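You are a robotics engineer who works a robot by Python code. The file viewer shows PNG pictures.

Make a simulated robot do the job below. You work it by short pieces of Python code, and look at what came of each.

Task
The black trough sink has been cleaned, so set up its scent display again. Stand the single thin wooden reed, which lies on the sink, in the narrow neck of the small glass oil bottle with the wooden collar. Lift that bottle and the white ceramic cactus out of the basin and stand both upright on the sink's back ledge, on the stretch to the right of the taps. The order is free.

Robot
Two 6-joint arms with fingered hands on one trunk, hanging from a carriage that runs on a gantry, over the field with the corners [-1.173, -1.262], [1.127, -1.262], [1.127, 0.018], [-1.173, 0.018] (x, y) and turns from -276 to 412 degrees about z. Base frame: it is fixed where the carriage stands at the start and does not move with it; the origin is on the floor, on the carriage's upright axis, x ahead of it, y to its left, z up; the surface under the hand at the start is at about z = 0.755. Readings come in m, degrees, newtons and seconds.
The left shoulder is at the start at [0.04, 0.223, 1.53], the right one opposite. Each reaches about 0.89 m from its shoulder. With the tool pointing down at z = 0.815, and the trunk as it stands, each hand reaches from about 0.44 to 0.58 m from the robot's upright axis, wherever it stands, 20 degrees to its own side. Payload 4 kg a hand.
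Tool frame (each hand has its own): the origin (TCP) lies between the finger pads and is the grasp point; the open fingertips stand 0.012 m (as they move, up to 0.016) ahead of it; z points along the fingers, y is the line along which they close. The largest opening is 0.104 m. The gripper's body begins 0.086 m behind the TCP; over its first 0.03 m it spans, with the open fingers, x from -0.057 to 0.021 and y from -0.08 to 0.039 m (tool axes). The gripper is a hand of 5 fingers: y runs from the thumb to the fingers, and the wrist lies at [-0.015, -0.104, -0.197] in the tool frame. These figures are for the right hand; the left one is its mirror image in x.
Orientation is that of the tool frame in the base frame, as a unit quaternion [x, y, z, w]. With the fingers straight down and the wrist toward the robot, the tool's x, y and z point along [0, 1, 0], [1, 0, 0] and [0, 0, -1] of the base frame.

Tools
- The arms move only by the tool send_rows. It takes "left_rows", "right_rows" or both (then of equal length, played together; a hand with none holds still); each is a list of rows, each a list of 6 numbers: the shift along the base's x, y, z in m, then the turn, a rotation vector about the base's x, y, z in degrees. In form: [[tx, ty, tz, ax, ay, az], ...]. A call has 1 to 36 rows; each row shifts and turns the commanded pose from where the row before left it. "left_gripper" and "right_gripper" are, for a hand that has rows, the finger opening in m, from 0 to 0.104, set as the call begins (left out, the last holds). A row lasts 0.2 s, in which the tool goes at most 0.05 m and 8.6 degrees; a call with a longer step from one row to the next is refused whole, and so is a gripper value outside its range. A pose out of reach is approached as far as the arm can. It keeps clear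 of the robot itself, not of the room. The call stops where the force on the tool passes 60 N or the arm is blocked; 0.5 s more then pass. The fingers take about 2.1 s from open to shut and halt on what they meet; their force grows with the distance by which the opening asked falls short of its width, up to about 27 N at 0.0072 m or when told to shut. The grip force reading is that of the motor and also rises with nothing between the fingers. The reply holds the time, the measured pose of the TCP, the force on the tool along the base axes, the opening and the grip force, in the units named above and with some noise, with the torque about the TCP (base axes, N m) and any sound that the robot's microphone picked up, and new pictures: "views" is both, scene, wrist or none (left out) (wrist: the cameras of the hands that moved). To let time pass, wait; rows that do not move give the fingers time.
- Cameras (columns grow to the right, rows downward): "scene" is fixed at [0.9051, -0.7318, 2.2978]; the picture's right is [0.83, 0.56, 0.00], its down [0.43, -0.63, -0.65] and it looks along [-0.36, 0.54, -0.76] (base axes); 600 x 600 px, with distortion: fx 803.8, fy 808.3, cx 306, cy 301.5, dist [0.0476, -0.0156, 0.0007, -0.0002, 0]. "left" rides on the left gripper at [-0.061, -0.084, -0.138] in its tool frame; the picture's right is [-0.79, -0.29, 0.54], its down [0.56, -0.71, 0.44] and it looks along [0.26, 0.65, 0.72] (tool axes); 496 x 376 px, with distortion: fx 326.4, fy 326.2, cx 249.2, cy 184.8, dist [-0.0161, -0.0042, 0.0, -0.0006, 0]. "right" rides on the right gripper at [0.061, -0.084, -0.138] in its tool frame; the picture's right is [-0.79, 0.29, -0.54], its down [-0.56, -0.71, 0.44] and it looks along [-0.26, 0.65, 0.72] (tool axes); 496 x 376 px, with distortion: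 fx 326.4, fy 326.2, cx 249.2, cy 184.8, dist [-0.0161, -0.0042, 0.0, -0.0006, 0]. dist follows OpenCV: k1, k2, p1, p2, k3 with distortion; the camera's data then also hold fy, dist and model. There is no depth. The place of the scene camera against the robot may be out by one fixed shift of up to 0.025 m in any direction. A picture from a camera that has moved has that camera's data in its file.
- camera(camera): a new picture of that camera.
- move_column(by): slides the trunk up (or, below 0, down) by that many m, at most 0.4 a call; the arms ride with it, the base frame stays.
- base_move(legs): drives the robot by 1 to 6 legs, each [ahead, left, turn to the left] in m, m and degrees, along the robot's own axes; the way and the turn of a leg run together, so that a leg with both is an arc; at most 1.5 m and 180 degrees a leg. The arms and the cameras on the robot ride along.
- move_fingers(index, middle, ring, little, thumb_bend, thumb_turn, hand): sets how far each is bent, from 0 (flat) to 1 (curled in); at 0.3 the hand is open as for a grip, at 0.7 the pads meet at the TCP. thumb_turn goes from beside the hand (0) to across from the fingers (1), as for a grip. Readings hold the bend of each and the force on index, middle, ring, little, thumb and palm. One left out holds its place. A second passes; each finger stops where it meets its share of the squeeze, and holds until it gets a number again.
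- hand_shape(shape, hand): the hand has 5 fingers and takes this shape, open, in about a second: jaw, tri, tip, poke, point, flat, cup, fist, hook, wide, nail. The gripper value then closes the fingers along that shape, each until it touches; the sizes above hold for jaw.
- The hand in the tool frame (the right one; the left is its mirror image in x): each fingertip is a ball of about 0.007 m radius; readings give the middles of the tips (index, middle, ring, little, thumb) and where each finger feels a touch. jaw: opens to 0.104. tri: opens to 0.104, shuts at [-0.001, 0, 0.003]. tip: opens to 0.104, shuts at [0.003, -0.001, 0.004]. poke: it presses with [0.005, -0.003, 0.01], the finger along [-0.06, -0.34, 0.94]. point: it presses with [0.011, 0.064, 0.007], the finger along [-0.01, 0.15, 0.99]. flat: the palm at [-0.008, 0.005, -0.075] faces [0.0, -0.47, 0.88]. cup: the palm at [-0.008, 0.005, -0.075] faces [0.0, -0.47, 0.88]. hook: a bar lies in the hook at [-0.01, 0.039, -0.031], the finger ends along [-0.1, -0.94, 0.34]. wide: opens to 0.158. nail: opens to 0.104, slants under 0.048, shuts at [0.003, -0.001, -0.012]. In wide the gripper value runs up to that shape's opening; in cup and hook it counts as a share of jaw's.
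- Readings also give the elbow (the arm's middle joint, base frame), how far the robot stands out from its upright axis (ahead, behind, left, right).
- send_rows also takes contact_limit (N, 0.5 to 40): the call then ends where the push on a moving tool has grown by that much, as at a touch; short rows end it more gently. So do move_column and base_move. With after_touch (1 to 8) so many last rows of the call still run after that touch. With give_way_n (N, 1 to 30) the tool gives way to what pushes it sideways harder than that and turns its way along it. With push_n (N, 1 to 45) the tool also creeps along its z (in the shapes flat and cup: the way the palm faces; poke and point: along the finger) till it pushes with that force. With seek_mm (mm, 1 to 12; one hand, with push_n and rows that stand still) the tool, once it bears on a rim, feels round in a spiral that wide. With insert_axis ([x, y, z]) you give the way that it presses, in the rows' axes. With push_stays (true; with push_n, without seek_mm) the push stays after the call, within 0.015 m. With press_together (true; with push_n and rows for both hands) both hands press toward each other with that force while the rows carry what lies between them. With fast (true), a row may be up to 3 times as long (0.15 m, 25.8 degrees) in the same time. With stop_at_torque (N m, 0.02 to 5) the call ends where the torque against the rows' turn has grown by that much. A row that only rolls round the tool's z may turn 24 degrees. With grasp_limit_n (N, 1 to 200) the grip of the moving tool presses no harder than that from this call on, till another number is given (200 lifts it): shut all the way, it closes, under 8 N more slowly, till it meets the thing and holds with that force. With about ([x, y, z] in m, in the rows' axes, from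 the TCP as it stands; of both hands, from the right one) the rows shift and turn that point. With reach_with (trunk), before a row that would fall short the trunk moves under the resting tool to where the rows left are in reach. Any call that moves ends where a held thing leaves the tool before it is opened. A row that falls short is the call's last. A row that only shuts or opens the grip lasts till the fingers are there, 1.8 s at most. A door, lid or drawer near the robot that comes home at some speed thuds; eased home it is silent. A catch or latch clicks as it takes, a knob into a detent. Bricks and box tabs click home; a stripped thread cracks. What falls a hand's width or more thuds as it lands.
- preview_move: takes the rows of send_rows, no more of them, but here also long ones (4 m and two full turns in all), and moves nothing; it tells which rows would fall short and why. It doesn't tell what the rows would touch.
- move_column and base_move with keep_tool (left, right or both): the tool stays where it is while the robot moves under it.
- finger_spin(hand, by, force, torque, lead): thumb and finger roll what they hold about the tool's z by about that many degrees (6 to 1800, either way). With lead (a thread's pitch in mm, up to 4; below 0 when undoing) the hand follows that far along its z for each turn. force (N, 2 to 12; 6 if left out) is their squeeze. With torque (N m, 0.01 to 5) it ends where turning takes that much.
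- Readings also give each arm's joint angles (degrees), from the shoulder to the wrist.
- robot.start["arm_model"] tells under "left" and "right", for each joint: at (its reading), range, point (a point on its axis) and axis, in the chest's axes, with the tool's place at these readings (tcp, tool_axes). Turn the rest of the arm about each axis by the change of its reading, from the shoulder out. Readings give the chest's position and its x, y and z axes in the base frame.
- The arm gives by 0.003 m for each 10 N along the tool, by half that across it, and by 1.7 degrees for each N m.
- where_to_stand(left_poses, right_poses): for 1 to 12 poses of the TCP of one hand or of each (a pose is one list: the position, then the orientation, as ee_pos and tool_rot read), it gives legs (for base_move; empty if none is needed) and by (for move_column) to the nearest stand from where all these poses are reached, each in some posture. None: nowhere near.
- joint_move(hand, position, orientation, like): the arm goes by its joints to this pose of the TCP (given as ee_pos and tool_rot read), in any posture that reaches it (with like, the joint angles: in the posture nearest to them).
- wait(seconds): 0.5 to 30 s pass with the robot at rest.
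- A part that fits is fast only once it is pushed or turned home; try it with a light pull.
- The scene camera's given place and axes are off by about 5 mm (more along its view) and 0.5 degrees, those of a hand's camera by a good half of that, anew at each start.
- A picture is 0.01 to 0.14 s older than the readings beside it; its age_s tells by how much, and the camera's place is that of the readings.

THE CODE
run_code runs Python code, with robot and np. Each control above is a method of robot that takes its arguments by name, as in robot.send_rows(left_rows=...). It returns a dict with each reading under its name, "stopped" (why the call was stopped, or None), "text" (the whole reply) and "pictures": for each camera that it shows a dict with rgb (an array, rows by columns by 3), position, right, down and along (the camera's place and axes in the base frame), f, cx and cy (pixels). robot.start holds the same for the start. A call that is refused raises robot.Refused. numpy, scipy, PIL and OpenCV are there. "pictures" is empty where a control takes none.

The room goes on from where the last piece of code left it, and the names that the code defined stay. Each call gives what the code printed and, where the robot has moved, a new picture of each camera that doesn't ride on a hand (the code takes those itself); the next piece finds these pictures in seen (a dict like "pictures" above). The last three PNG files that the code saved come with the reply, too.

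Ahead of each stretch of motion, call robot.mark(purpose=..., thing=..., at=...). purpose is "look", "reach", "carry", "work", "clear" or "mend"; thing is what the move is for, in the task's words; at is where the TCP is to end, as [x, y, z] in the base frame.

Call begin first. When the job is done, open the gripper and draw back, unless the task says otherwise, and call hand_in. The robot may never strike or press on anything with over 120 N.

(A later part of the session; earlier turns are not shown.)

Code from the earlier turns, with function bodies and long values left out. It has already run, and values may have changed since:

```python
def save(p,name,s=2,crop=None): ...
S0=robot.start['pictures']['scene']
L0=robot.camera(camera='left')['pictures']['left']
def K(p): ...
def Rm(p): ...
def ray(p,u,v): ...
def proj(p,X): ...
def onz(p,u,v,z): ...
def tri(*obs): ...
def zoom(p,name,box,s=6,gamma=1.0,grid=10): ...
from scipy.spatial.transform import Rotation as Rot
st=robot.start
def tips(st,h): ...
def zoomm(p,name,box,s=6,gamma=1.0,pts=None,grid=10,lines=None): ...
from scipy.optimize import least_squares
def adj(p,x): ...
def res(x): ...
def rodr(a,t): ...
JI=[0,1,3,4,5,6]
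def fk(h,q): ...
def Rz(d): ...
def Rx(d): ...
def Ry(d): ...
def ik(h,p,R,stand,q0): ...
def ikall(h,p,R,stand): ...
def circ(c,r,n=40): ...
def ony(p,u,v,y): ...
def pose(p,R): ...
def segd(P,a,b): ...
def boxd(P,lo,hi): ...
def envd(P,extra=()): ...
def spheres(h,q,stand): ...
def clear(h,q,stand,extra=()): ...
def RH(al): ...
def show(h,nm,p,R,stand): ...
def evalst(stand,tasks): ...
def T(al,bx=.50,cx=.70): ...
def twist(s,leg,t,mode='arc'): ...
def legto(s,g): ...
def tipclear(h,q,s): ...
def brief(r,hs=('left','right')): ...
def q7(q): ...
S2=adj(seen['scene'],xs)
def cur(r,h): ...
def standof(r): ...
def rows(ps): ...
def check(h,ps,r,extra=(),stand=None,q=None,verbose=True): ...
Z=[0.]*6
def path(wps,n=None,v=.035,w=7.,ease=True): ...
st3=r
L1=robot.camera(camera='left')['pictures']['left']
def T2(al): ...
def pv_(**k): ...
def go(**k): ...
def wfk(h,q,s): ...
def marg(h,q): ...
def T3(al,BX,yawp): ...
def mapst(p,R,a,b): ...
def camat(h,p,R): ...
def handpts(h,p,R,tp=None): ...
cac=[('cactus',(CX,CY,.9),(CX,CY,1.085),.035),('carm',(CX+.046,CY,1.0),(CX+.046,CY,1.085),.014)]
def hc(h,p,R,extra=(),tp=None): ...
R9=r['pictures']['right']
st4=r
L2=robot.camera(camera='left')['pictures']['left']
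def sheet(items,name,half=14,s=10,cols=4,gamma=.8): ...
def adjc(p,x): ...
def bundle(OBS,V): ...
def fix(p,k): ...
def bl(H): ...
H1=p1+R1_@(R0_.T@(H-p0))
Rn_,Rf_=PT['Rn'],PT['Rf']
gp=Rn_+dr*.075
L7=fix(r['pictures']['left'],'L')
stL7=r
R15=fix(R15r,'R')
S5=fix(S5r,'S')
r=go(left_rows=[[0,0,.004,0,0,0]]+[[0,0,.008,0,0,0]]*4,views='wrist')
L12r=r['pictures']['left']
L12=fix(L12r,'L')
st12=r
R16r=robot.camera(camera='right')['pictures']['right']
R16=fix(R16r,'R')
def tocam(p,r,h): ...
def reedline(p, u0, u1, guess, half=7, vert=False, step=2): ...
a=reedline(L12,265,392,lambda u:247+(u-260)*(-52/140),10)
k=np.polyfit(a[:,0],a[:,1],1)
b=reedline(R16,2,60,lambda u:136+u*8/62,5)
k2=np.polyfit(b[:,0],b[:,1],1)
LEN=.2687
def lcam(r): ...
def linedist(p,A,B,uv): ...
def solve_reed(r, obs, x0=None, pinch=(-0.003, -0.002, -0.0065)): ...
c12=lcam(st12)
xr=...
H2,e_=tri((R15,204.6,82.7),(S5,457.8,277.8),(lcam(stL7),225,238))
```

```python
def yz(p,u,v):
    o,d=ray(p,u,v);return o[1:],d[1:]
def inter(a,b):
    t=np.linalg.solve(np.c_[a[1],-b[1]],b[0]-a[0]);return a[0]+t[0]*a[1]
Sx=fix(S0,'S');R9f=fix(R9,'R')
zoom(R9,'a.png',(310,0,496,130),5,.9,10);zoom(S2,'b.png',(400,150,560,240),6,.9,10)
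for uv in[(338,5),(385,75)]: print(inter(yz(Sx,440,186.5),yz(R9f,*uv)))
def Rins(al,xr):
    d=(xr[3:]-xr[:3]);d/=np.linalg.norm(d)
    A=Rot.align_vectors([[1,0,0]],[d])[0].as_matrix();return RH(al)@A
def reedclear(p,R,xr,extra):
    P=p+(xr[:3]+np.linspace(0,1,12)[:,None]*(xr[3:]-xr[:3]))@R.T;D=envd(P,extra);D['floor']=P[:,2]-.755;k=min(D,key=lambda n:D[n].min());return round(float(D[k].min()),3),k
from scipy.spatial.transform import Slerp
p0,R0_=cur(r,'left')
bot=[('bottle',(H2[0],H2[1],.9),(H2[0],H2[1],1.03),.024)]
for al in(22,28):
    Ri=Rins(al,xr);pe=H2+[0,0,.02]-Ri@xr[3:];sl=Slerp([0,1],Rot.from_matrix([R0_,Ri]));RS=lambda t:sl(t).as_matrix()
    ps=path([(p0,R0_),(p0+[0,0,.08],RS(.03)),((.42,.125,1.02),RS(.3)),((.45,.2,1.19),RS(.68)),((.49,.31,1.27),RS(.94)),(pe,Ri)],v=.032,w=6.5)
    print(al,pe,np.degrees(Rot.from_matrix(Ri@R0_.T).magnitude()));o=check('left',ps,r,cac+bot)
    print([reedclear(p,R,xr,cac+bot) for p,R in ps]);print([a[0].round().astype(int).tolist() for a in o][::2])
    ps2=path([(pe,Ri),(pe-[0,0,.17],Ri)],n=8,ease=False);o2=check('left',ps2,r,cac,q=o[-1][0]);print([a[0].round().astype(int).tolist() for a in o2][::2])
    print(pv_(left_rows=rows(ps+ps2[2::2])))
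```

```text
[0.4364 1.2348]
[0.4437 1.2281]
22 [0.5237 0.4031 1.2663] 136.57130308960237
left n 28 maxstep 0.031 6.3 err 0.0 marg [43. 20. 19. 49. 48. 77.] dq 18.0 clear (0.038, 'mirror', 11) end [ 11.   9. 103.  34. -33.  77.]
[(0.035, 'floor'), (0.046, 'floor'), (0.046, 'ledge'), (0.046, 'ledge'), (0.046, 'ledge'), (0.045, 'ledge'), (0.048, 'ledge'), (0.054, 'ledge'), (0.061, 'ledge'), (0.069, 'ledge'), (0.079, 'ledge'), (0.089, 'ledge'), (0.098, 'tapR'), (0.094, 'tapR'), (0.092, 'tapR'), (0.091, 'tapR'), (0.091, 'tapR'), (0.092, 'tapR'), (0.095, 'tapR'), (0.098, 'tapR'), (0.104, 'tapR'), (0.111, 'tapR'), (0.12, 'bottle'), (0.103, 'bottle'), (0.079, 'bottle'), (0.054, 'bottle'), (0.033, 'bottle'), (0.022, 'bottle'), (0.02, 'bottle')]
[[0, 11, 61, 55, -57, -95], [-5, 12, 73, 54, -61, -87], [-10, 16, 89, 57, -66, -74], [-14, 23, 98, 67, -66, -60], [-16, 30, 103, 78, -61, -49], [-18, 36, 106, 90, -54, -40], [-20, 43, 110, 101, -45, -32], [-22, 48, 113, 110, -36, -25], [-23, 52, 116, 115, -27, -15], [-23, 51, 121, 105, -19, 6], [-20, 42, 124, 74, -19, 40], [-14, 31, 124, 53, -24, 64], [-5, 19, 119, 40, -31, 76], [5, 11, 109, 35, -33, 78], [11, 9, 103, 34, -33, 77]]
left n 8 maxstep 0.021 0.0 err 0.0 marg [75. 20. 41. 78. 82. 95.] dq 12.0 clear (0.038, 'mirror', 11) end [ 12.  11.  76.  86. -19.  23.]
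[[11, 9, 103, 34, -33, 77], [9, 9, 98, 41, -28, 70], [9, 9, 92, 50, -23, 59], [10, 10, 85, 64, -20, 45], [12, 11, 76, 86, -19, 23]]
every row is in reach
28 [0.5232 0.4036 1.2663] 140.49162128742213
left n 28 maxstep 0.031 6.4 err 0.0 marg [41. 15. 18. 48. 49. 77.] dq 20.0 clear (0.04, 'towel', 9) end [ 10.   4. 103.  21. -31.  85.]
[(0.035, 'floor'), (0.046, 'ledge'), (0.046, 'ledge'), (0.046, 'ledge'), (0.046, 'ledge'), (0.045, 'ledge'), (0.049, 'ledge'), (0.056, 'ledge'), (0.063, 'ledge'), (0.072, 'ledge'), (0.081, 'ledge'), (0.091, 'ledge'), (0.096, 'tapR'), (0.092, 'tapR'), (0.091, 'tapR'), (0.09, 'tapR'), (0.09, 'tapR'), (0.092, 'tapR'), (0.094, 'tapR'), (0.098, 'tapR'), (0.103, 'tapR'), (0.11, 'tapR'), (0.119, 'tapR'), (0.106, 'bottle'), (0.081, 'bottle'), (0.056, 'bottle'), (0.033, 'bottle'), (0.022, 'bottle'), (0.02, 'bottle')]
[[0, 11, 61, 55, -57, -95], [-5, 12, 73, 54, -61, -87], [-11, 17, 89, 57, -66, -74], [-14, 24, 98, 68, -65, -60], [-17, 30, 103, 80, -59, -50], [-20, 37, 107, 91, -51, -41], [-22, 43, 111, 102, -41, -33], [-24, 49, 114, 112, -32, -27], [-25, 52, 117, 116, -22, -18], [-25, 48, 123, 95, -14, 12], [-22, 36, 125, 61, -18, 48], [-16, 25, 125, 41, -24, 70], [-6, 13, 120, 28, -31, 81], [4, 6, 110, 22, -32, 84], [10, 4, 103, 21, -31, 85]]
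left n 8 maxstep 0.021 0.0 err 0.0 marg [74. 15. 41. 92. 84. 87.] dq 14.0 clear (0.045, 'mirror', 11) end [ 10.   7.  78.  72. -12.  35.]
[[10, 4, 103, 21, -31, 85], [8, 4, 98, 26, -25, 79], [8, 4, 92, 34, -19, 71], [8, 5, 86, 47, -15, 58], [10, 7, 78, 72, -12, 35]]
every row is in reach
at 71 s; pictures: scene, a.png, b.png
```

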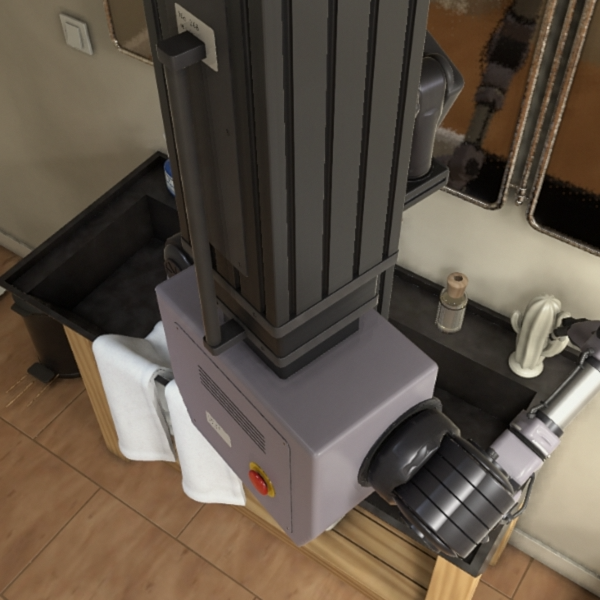

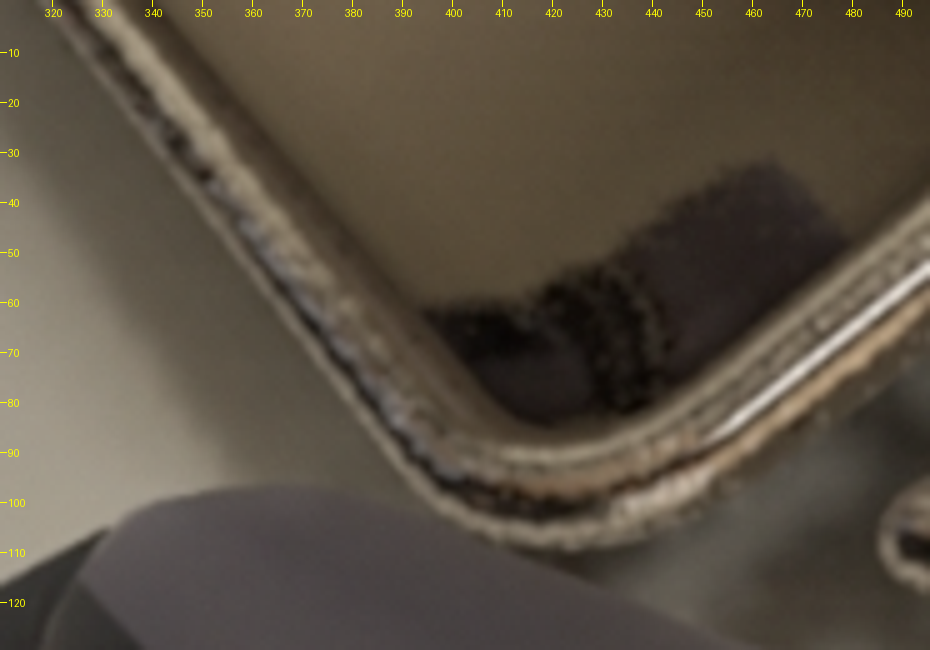

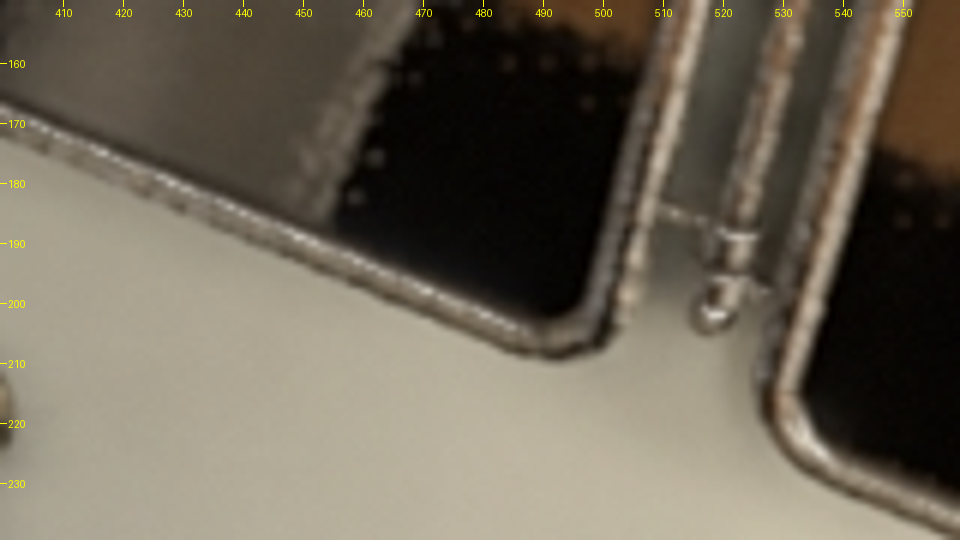

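```python
s=standof(r);al=29
Ri=Rins(al,xr);pe=H2+[0,0,.018]-Ri@xr[3:]
qs0=np.array(r['left_joint angles'])[JI]
qa=ik('left',p0+[0,-.003,.07],R0_,s,qs0)[0]
qb=ik('left',pe+[-.012,-.075,.0],Ri,s,np.array([10,4,103,21,-31,85.]))[0];print(qa,qb)
rh=[('rhand',(.78,.26,1.16),(.85,.17,1.3),.08)]
wps=[(p0,R0_),(p0+[0,-.003,.07],R0_)]
for t in(.2,.4,.6,.8):
    tt=np.array([t,t,min(1,t*1.5),t,t,t]);wps.append(wfk('left',qa+(qb-qa)*tt,s))
wps+=[(pe+[-.012,-.075,0],Ri),(pe,Ri)]
ps=path(wps,v=.032,w=6.8);o=check('left',ps,r,cac+bot+rh)
print([reedclear(p,R,xr,cac+bot+rh) for p,R in ps]);print([a[0].round().astype(int).tolist() for a in o][::2]);print([tuple(p.round(2).tolist()) for p,R in ps[::2]])
print(pv_(left_rows=rows(ps)))
```

```text
[ -9.2405  13.2819  84.5345  51.1672 -65.1694 -80.5828] [ -2.6669   2.1731 116.8114  16.4729 -31.9927  87.1656]
left n 30 maxstep 0.031 6.5 err 0.0 marg [ 56.  13.  26. 109.  49.  77.] dq 9.0 clear (0.039, 'towel', 9) end [ 10.   3. 103.  19. -30.  86.]
[(0.035, 'floor'), (0.046, 'floor'), (0.049, 'ledge'), (0.049, 'ledge'), (0.04, 'ledge'), (0.026, 'ledge'), (0.014, 'ledge'), (0.012, 'ledge'), (0.022, 'ledge'), (0.035, 'ledge'), (0.047, 'ledge'), (0.059, 'ledge'), (0.071, 'ledge'), (0.062, 'tapR'), (0.053, 'tapR'), (0.047, 'tapR'), (0.046, 'tapR'), (0.048, 'tapR'), (0.054, 'tapR'), (0.063, 'tapR'), (0.075, 'tapR'), (0.088, 'tapR'), (0.085, 'bottle'), (0.078, 'bottle'), (0.072, 'bottle'), (0.068, 'bottle'), (0.067, 'bottle'), (0.053, 'bottle'), (0.03, 'bottle'), (0.019, 'bottle'), (0.018, 'bottle')]
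[[0, 11, 61, 55, -57, -95], [-5, 12, 74, 53, -61, -87], [-10, 14, 89, 50, -66, -74], [-9, 13, 92, 48, -62, -60], [-8, 11, 95, 44, -58, -45], [-7, 10, 99, 41, -55, -30], [-7, 9, 103, 38, -52, -16], [-6, 8, 108, 35, -49, -1], [-6, 7, 112, 32, -46, 12], [-5, 6, 115, 29, -44, 27], [-4, 6, 116, 26, -42, 41], [-4, 4, 117, 23, -38, 55], [-4, 3, 118, 20, -35, 69], [-4, 2, 118, 17, -33, 83], [4, 3, 109, 18, -31, 87], [10, 3, 103, 19, -30, 86]]
[(0.41, 0.11, 0.78), (0.41, 0.1, 0.82), (0.41, 0.11, 0.88), (0.43, 0.14, 0.9), (0.45, 0.17, 0.93), (0.47, 0.2, 0.96), (0.49, 0.23, 1.01), (0.5, 0.25, 1.06), (0.52, 0.27, 1.11), (0.52, 0.28, 1.15), (0.52, 0.3, 1.18), (0.52, 0.31, 1.21), (0.52, 0.31, 1.24), (0.51, 0.32, 1.26), (0.52, 0.37, 1.26), (0.52, 0.4, 1.26)]
every row is in reach
at 71 s; pictures: scene
```

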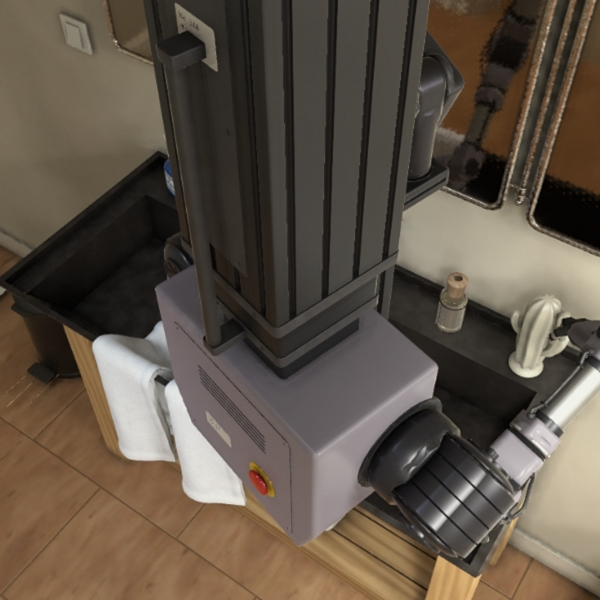

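```python
pa=p0+[0,-.012,.125]
qa=ik('left',pa,R0_,s,qs0)[0]
wps=[(p0,R0_),(pa,R0_)]
for t in(.2,.4,.6,.8):
    tt=np.array([t*t,t,min(1,t*1.8),t,t,t]);wps.append(wfk('left',qa+(qb-qa)*tt,s))
wps+=[(pe+[-.012,-.075,0],Ri),(pe,Ri)]
ps=path(wps,v=.03,w=6.5);o=check('left',ps,r,cac+bot+rh)
rc=[reedclear(p,R,xr,cac+bot+rh) for p,R in ps];print(rc)
assert min(a[0] for a in rc[:-3])>.03 and len(ps)<=37
robot.mark(purpose='carry',thing='thin wooden reed',at=[float(v) for v in pe])
r=go(left_rows=rows(ps),views='wrist');brief(r,['left']);print(r['left_fingertips'],[l for l in r['text'].split('\n') if 'touch' in l])
st13=r;L13r=r['pictures']['left']
R17=fix(robot.camera(camera='right')['pictures']['right'],'R');S6=fix(robot.camera(camera='scene')['pictures']['scene'],'S')
t,Q=cur(r,'left');ends=np.array([t+Q@xr[:3],t+Q@xr[3:]]);print(ends)
zoomm(lcam(r)|{'rgb':L13r['rgb']},'a.png',(0,0,496,376),2,0.8,grid=20,pts=ends[:1])
zoomm(R17,'b.png',(170,0,290,120),8,0.9,pts=[ends[1],H2])
zoomm(S6,'c.png',(420,160,520,300),8,0.9,pts=[ends[1],ends[0],H2])
```

```text
left n 33 maxstep 0.029 6.3 err 0.0 marg [ 51.  13.  25. 109.  45.  77.] dq 9.0 clear (0.037, 'towel', 9) end [ 10.   3. 103.  19. -30.  86.]
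[(0.035, 'floor'), (0.045, 'floor'), (0.052, 'ledge'), (0.056, 'ledge'), (0.058, 'ledge'), (0.06, 'ledge'), (0.063, 'ledge'), (0.059, 'ledge'), (0.056, 'ledge'), (0.055, 'ledge'), (0.056, 'ledge'), (0.06, 'ledge'), (0.066, 'ledge'), (0.073, 'ledge'), (0.079, 'ledge'), (0.082, 'tapR'), (0.078, 'tapR'), (0.076, 'tapR'), (0.076, 'tapR'), (0.077, 'tapR'), (0.08, 'tapR'), (0.085, 'tapR'), (0.092, 'tapR'), (0.1, 'tapR'), (0.108, 'bottle'), (0.101, 'bottle'), (0.094, 'bottle'), (0.086, 'bottle'), (0.078, 'bottle'), (0.071, 'bottle'), (0.05, 'bottle'), (0.029, 'bottle'), (0.019, 'bottle'), (0.018, 'bottle')]
t 78.5 stopped None base [0.5709, -0.285, 74.1] chest [0.5721, -0.2821, 1.5306]
  left [0.522, 0.4066, 1.2636] [-0.247, 0.661, 0.106, 0.701] F [0.4, -0.1, 0.4] T [-0.03, 0.0, 0.03] open 0.0001 grip 5.1 ff [3.7, 0.0, 0.0, 0.0, 3.9, 0.1] q [9.8, 3.6, 0.0, 102.4, 18.9, -29.9, 85.6]
[[-0.0056, 0.0038, -0.0119], [0.0098, -0.0036, -0.0563], [0.0276, -0.0045, -0.0638], [0.0422, -0.0081, -0.0692], [-0.0012, -0.0087, -0.0132]] ['left_touch: [[-0.0024, -0.0016, -0.0074], -, -, -, [-0.0023, -0.0031, -0.0065]]']
[[0.5183 0.4014 1.3403]
 [0.5168 0.4027 1.0711]]
at 79 s; pictures: scene, a.png, b.png, c.png
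```

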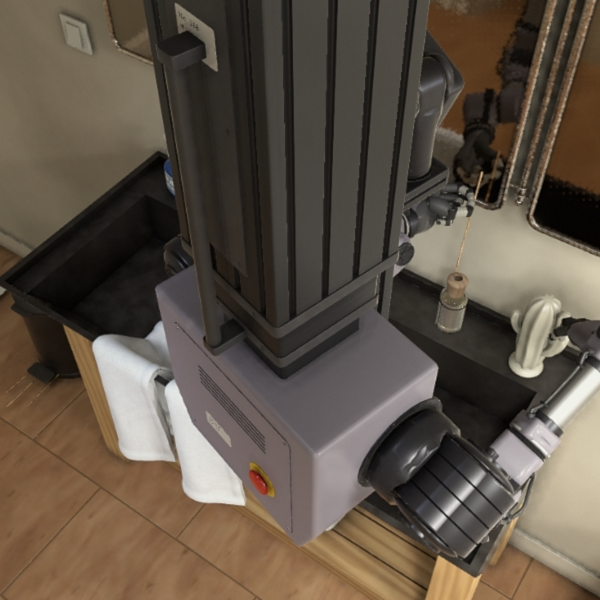

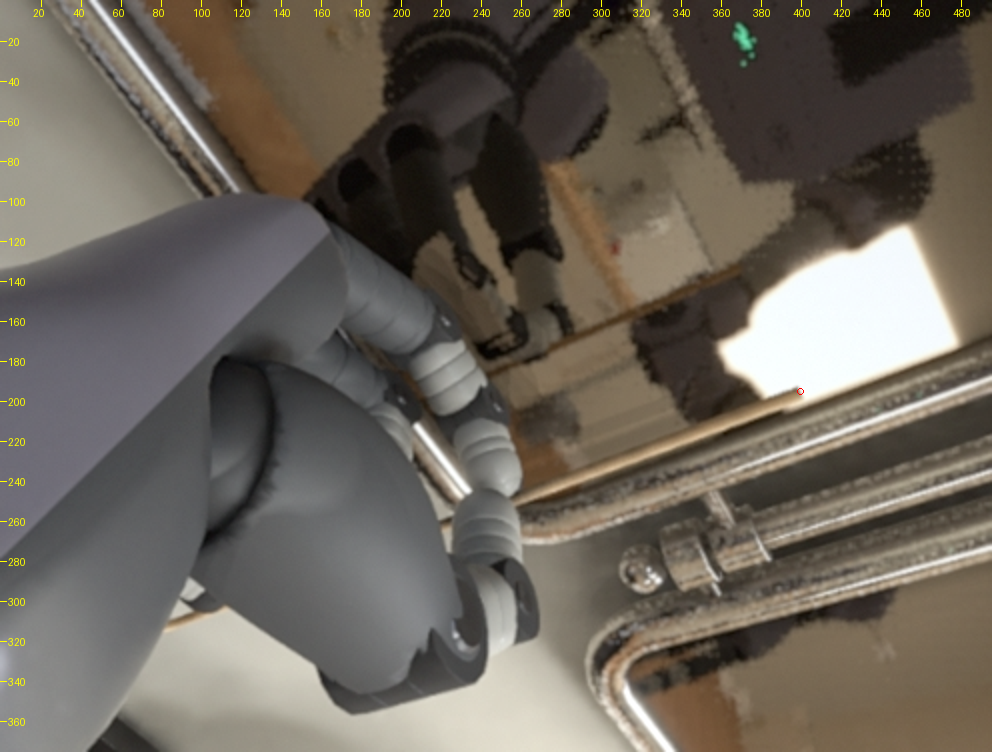

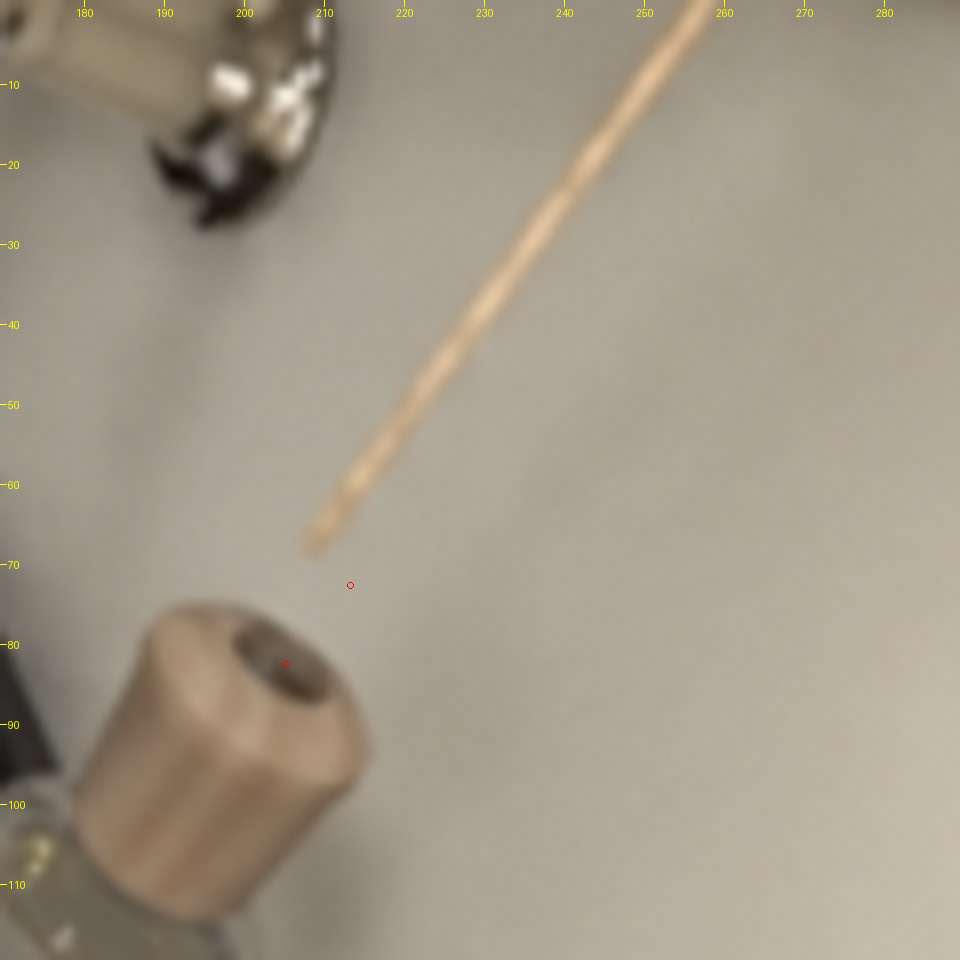

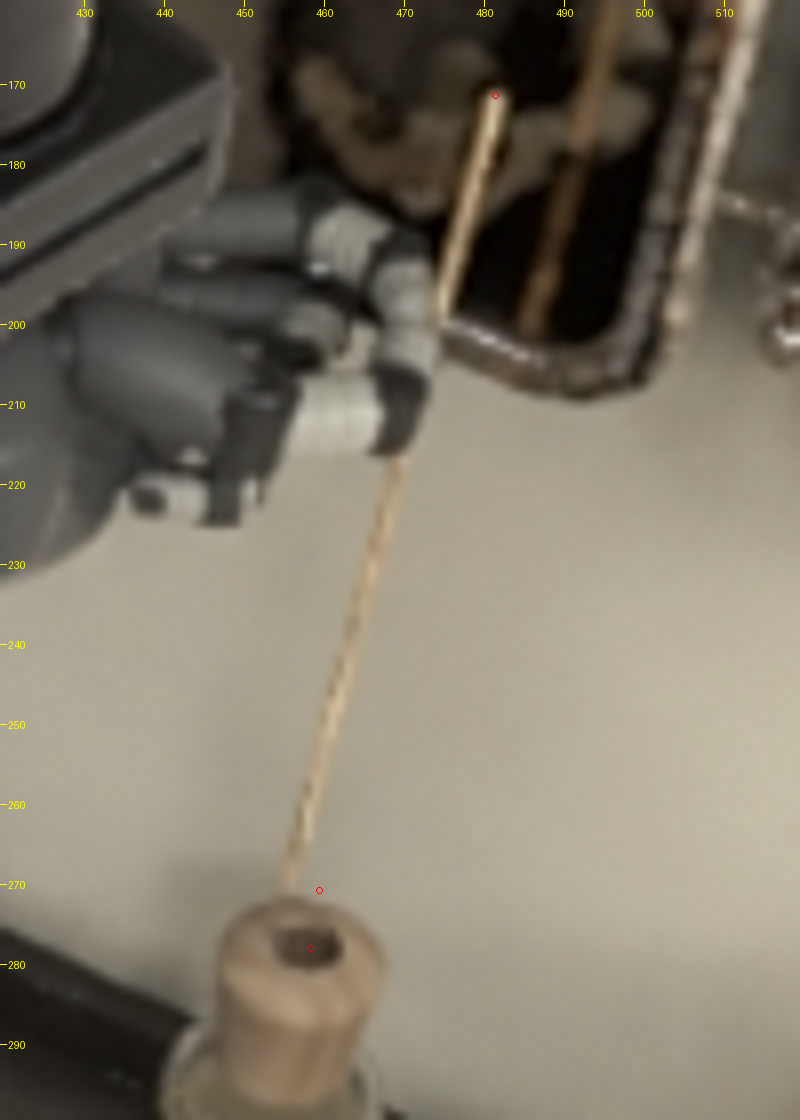

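```python
def fitv(p,v0,v1,g,half):
    a=reedline(p,v0,v1,g,half,vert=True,step=1);k=np.polyfit(a[:,1],a[:,0],1);print(k,np.std(np.polyval(k,a[:,1])-a[:,0]));return k
kR=fitv(R17,3,64,lambda v:257-v*48.5/68,6)
kS=fitv(S6,220,268,lambda v:469-(v-217)*13.5/53,4)
kS2=fitv(S6,174,196,lambda v:481.3-(v-171)*6.5/28,3)
c13=lcam(st13)|{'rgb':L13r['rgb']}
sheet([('tip',R17,np.polyval(kR,68.8),68.8),('tipS',S6,np.polyval(kS,271),271),('topS',S6,np.polyval(kS2,170.5),170.5),('near',c13,399.5,195),('mid',c13,90,311),('mid',c13,270,243.9)],'a.png',half=16,s=10,cols=3)
obs=[(R17,'far',(np.polyval(kR,68.8),68.8),.5),(R17,'line',(np.polyval(kR,3),3),.4),(S6,'line',(np.polyval(kS,268),268),.25),(S6,'line',(np.polyval(kS,220),220),.25),(S6,'near',(np.polyval(kS2,170.5),170.5),.5),(c13,'near',(399.5,195),1.5),(c13,'line',(90,311),1.5)]
xr2=solve_reed(st13,obs,xr)
# mouth from the same two pictures
H3,e_=tri((R17,204.6,82.7),(S6,457.8,277.8));print(H3,e_,H2)
```

```text
[ -0.7221 257.5361] 0.06190206634724294
[ -0.2647 527.0235] 0.07607072868476705
[ -0.2667 527.3908] 0.05953703917228569
near [-0.0747 -0.0171 -0.0042] far [ 0.189   0.0356 -0.016 ] sd [0.0006 0.001  0.0004] res [-0.3 -1.1  0.1  0.7  0.8  0.3  1.1 -0.3 -0.7 -1.2  0.7 -0.1  0.8  0.9]
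  world far [0.5108 0.3956 1.0712] dir [-0.0294 -0.0283 -1.0009]
[0.5175 0.3996 1.0526] [0.000153319434372182, 0.00015331943437211983] [0.519  0.3988 1.0539]
at 79 s; pictures: a.png
```

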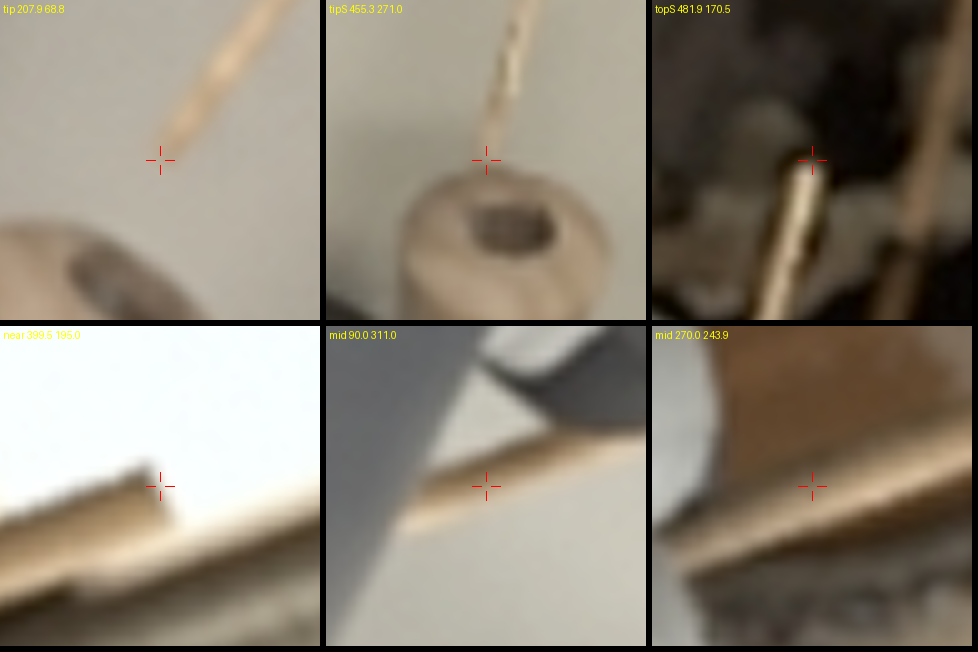

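```python
HM=np.array([.518,.3993,1.053])
def aim(r,xr,tip):
    t,Q=cur(r,'left');d=Q@(xr[3:]-xr[:3]);A=Rot.align_vectors([[0,0,-1]],[d/np.linalg.norm(d)])[0].as_matrix();Q2=A@Q
    return (t,Q),(np.array(tip)-Q2@xr[3:],Q2)
a,b=aim(st13,xr2,HM+[0,0,.004]);print(b[0]-a[0])
robot.mark(purpose='work',thing='thin wooden reed into the neck of the oil bottle',at=[float(b[0][0]),float(b[0][1]),1.10])
r=go(left_rows=rows(path([a,b],n=4))+[Z],views='wrist');brief(r,['left']);st14=r;L14r=r['pictures']['left']
R18=fix(robot.camera(camera='right')['pictures']['right'],'R');S7=fix(robot.camera(camera='scene')['pictures']['scene'],'S')
t,Q=cur(r,'left');ends=np.array([t+Q@xr2[:3],t+Q@xr2[3:]]);print(ends)
ax=np.array([HM,HM+[0,0,.1]])
zoomm(R18,'b.png',(175,35,245,110),13,0.9,pts=[ends[1],HM,HM+[0,0,.03],HM+[0,0,.05]])
zoomm(S7,'c.png',(435,235,485,295),15,0.9,pts=[ends[1],HM,HM+[0,0,.04],HM+[0,0,.08]])
```

```text
[ 0.0015 -0.0018 -0.0138]
t 79.8 stopped None base [0.5709, -0.285, 74.1] chest [0.5721, -0.2819, 1.5306]
  left [0.5233, 0.4041, 1.2505] [-0.242, 0.649, 0.109, 0.713] F [-0.4, 0.4, -0.6] T [0.0, 0.01, -0.02] open 0.0001 grip 5.1 ff [3.7, 0.0, 0.1, 0.0, 4.0, 0.1] q [8.6, 3.3, 0.0, 100.5, 21.7, -25.5, 83.4]
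[[0.5177 0.3992 1.3269]
 [0.5179 0.3969 1.0577]]
at 80 s; pictures: scene, b.png, c.png
```

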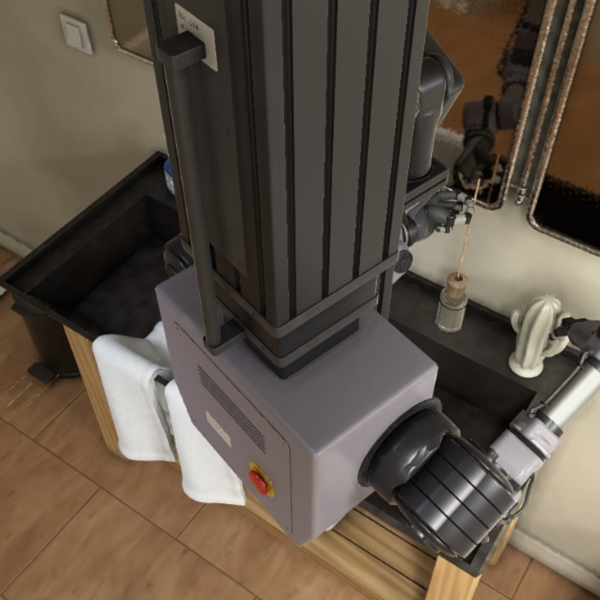

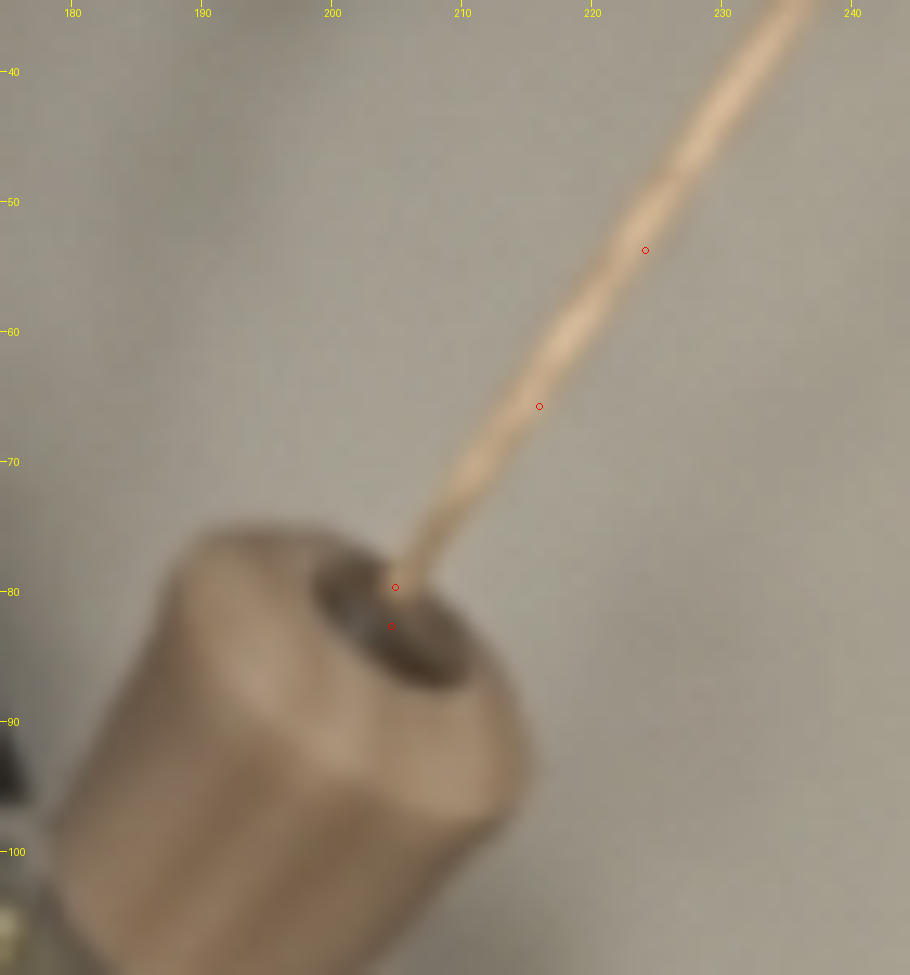

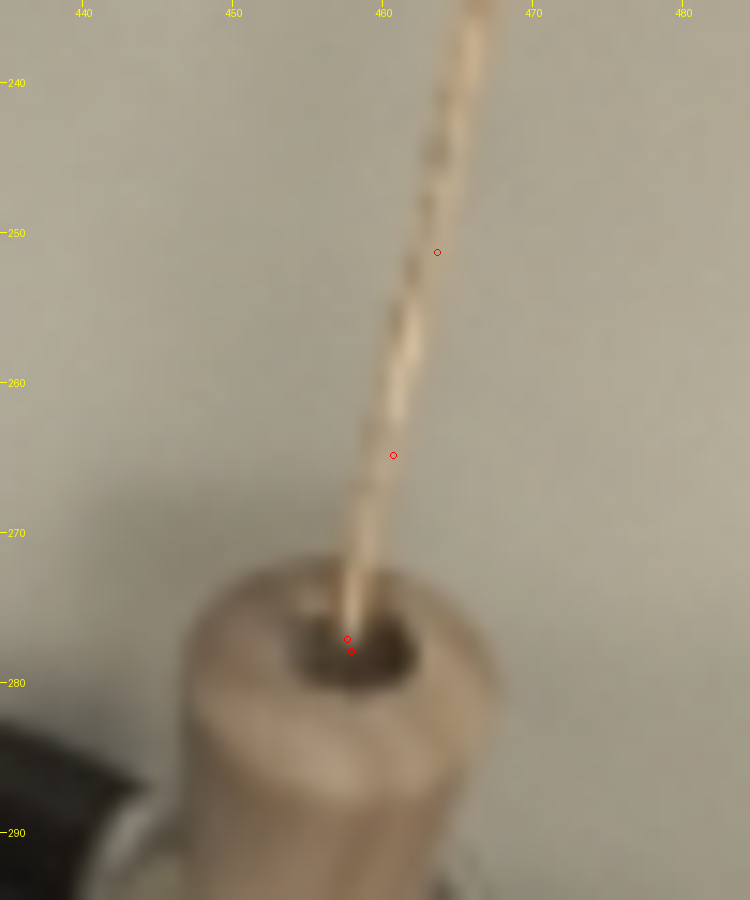

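```python
rw=[[.0003,.0013,-.003,0,0,0]]+[[0,0,-.005,0,0,0]]*3+[[0,0,-.01,0,0,0]]*11
r=go(left_rows=rw,contact_limit=2.5,views='wrist');brief(r,['left']);st15=r;L15r=r['pictures']['left']
print([l for l in r['text'].split('\n') if 'touch' in l])
R19=fix(robot.camera(camera='right')['pictures']['right'],'R');S8=fix(robot.camera(camera='scene')['pictures']['scene'],'S')
t,Q=cur(r,'left');ends=np.array([t+Q@xr2[:3],t+Q@xr2[3:]]);print(ends)
zoomm(lcam(r)|{'rgb':L15r['rgb']},'a.png',(0,0,496,376),2,0.8,grid=20,pts=ends[:1])
zoomm(R19,'b.png',(120,0,300,180),5,0.9,pts=[ends[1],ends[0],HM])
zoomm(S8,'c.png',(400,210,500,340),8,0.9,pts=[ends[1],ends[0],HM])
```

```text
t 85.4 stopped None base [0.5709, -0.285, 74.1] chest [0.5721, -0.282, 1.5307]
  left [0.5236, 0.4053, 1.1211] [-0.242, 0.649, 0.11, 0.713] F [-0.2, -0.6, -0.1] T [0.04, 0.01, 0.01] open 0.0001 grip 4.8 ff [4.2, 0.0, 0.0, 0.1, 4.3, 0.0] q [8.8, 5.9, 0.0, 82.3, 61.5, -11.1, 44.7]
['left_touch: [[-0.0024, -0.0015, -0.0071], -, -, -, [-0.0017, -0.0033, -0.0078]]']
[[0.518  0.4003 1.1975]
 [0.5181 0.3983 0.9283]]
at 85 s; pictures: scene, a.png, b.png, c.png
```

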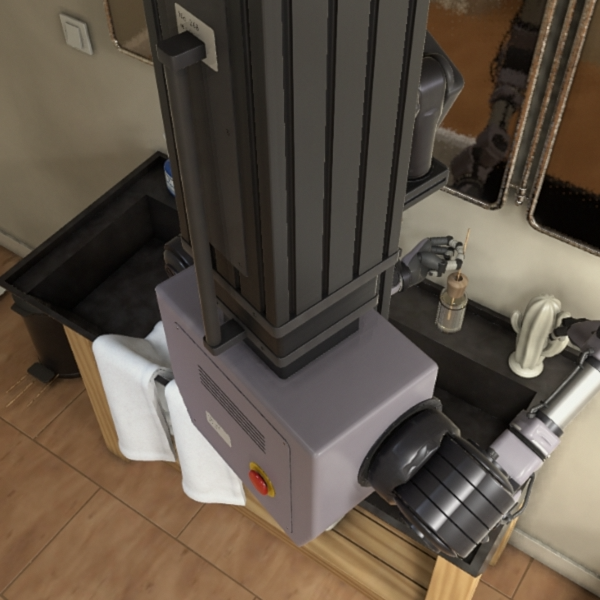

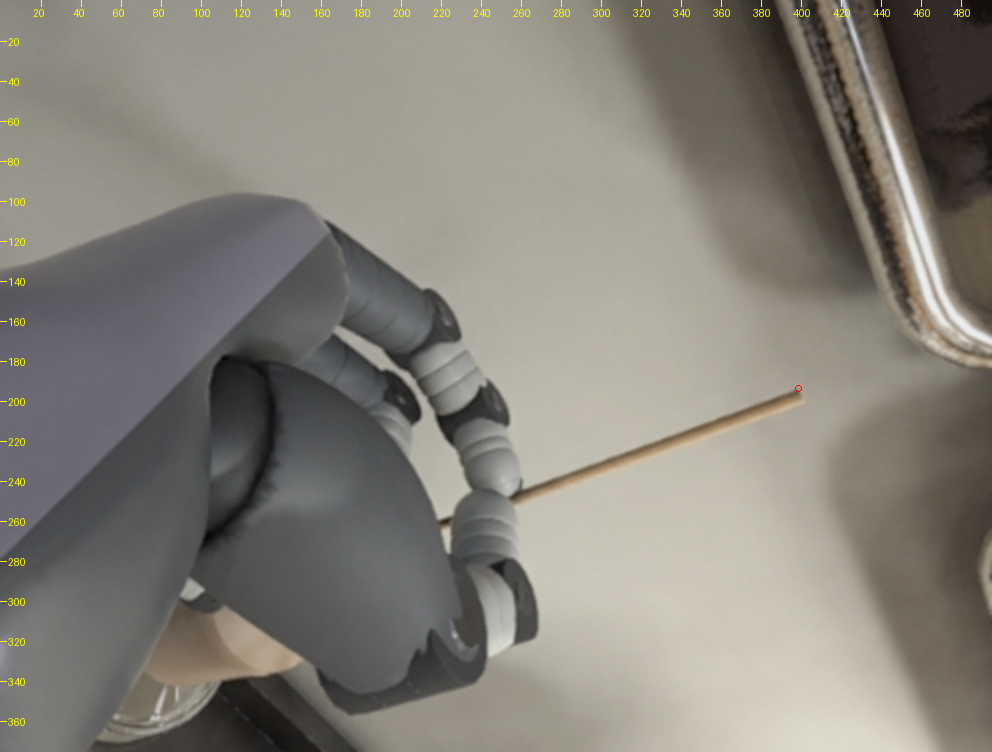

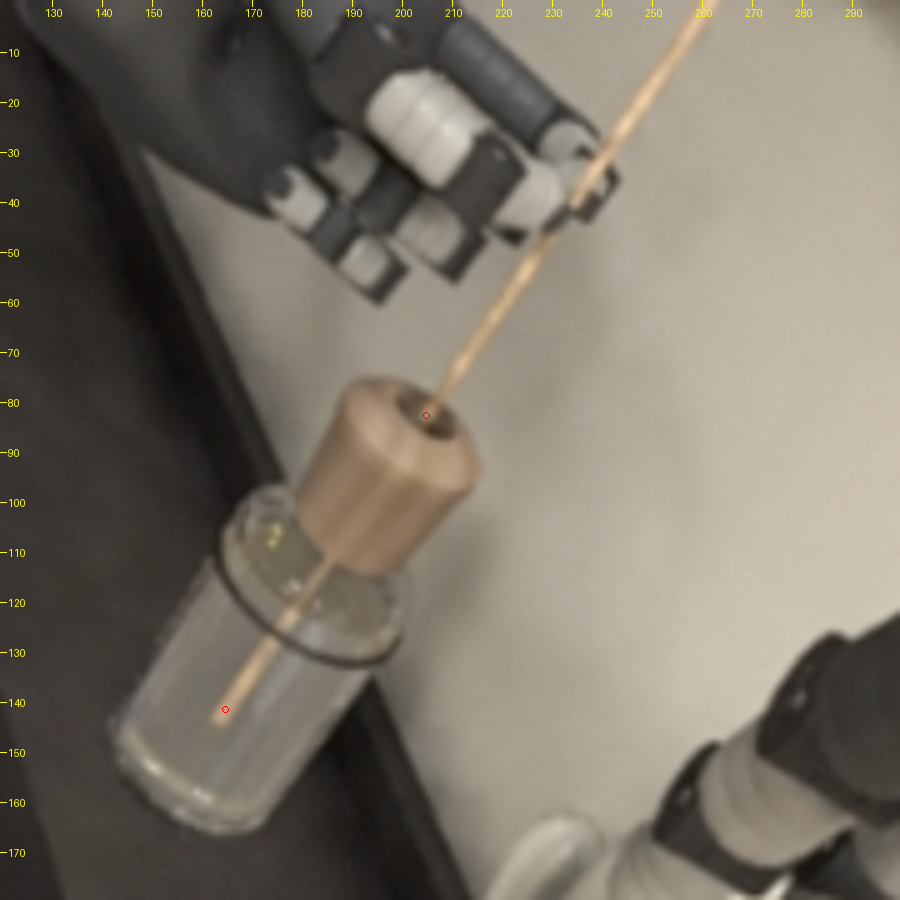

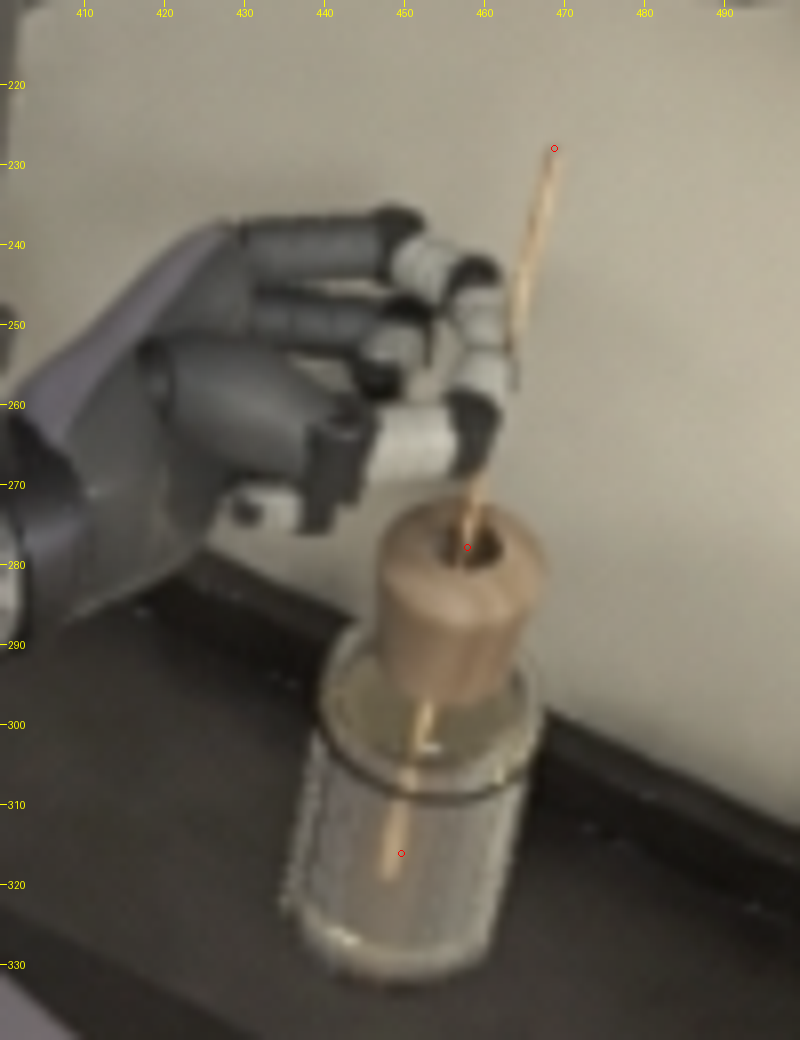

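```python
r=go(left_rows=[[0,0,-.004,0,0,0]]*2+[[0,0,-.002,0,0,0]]*5,contact_limit=1.8,views='wrist');brief(r,['left']);st16=r
print([l for l in r['text'].split('\n') if 'touch' in l])
R20=fix(robot.camera(camera='right')['pictures']['right'],'R');S9=fix(robot.camera(camera='scene')['pictures']['scene'],'S')
t,Q=cur(r,'left');ends=np.array([t+Q@xr2[:3],t+Q@xr2[3:]]);print(ends)
zoomm(R20,'b.png',(120,0,300,180),5,0.9,pts=[ends[1],ends[0],HM,[HM[0],HM[1],.896]])
zoomm(S9,'c.png',(400,210,500,340),8,0.9,pts=[ends[1],ends[0],HM,[HM[0],HM[1],.896]])
```

```text
t 87.1 stopped None base [0.5709, -0.285, 74.1] chest [0.572, -0.282, 1.5306]
  left [0.5234, 0.4039, 1.1041] [-0.243, 0.649, 0.109, 0.713] F [0.9, -0.1, 0.6] T [0.02, 0.01, 0.01] open 0.0001 grip 5.2 ff [4.1, 0.0, 0.1, 0.1, 4.3, 0.1] q [9.4, 7.2, 0.0, 79.3, 75.0, -10.5, 32.4]
['left_touch: [[-0.0024, -0.0012, -0.0074], -, -, -, [-0.0019, -0.0037, -0.0082]]']
[[0.5178 0.3991 1.1805]
 [0.5181 0.3964 0.9113]]
at 87 s; pictures: scene, b.png, c.png
```

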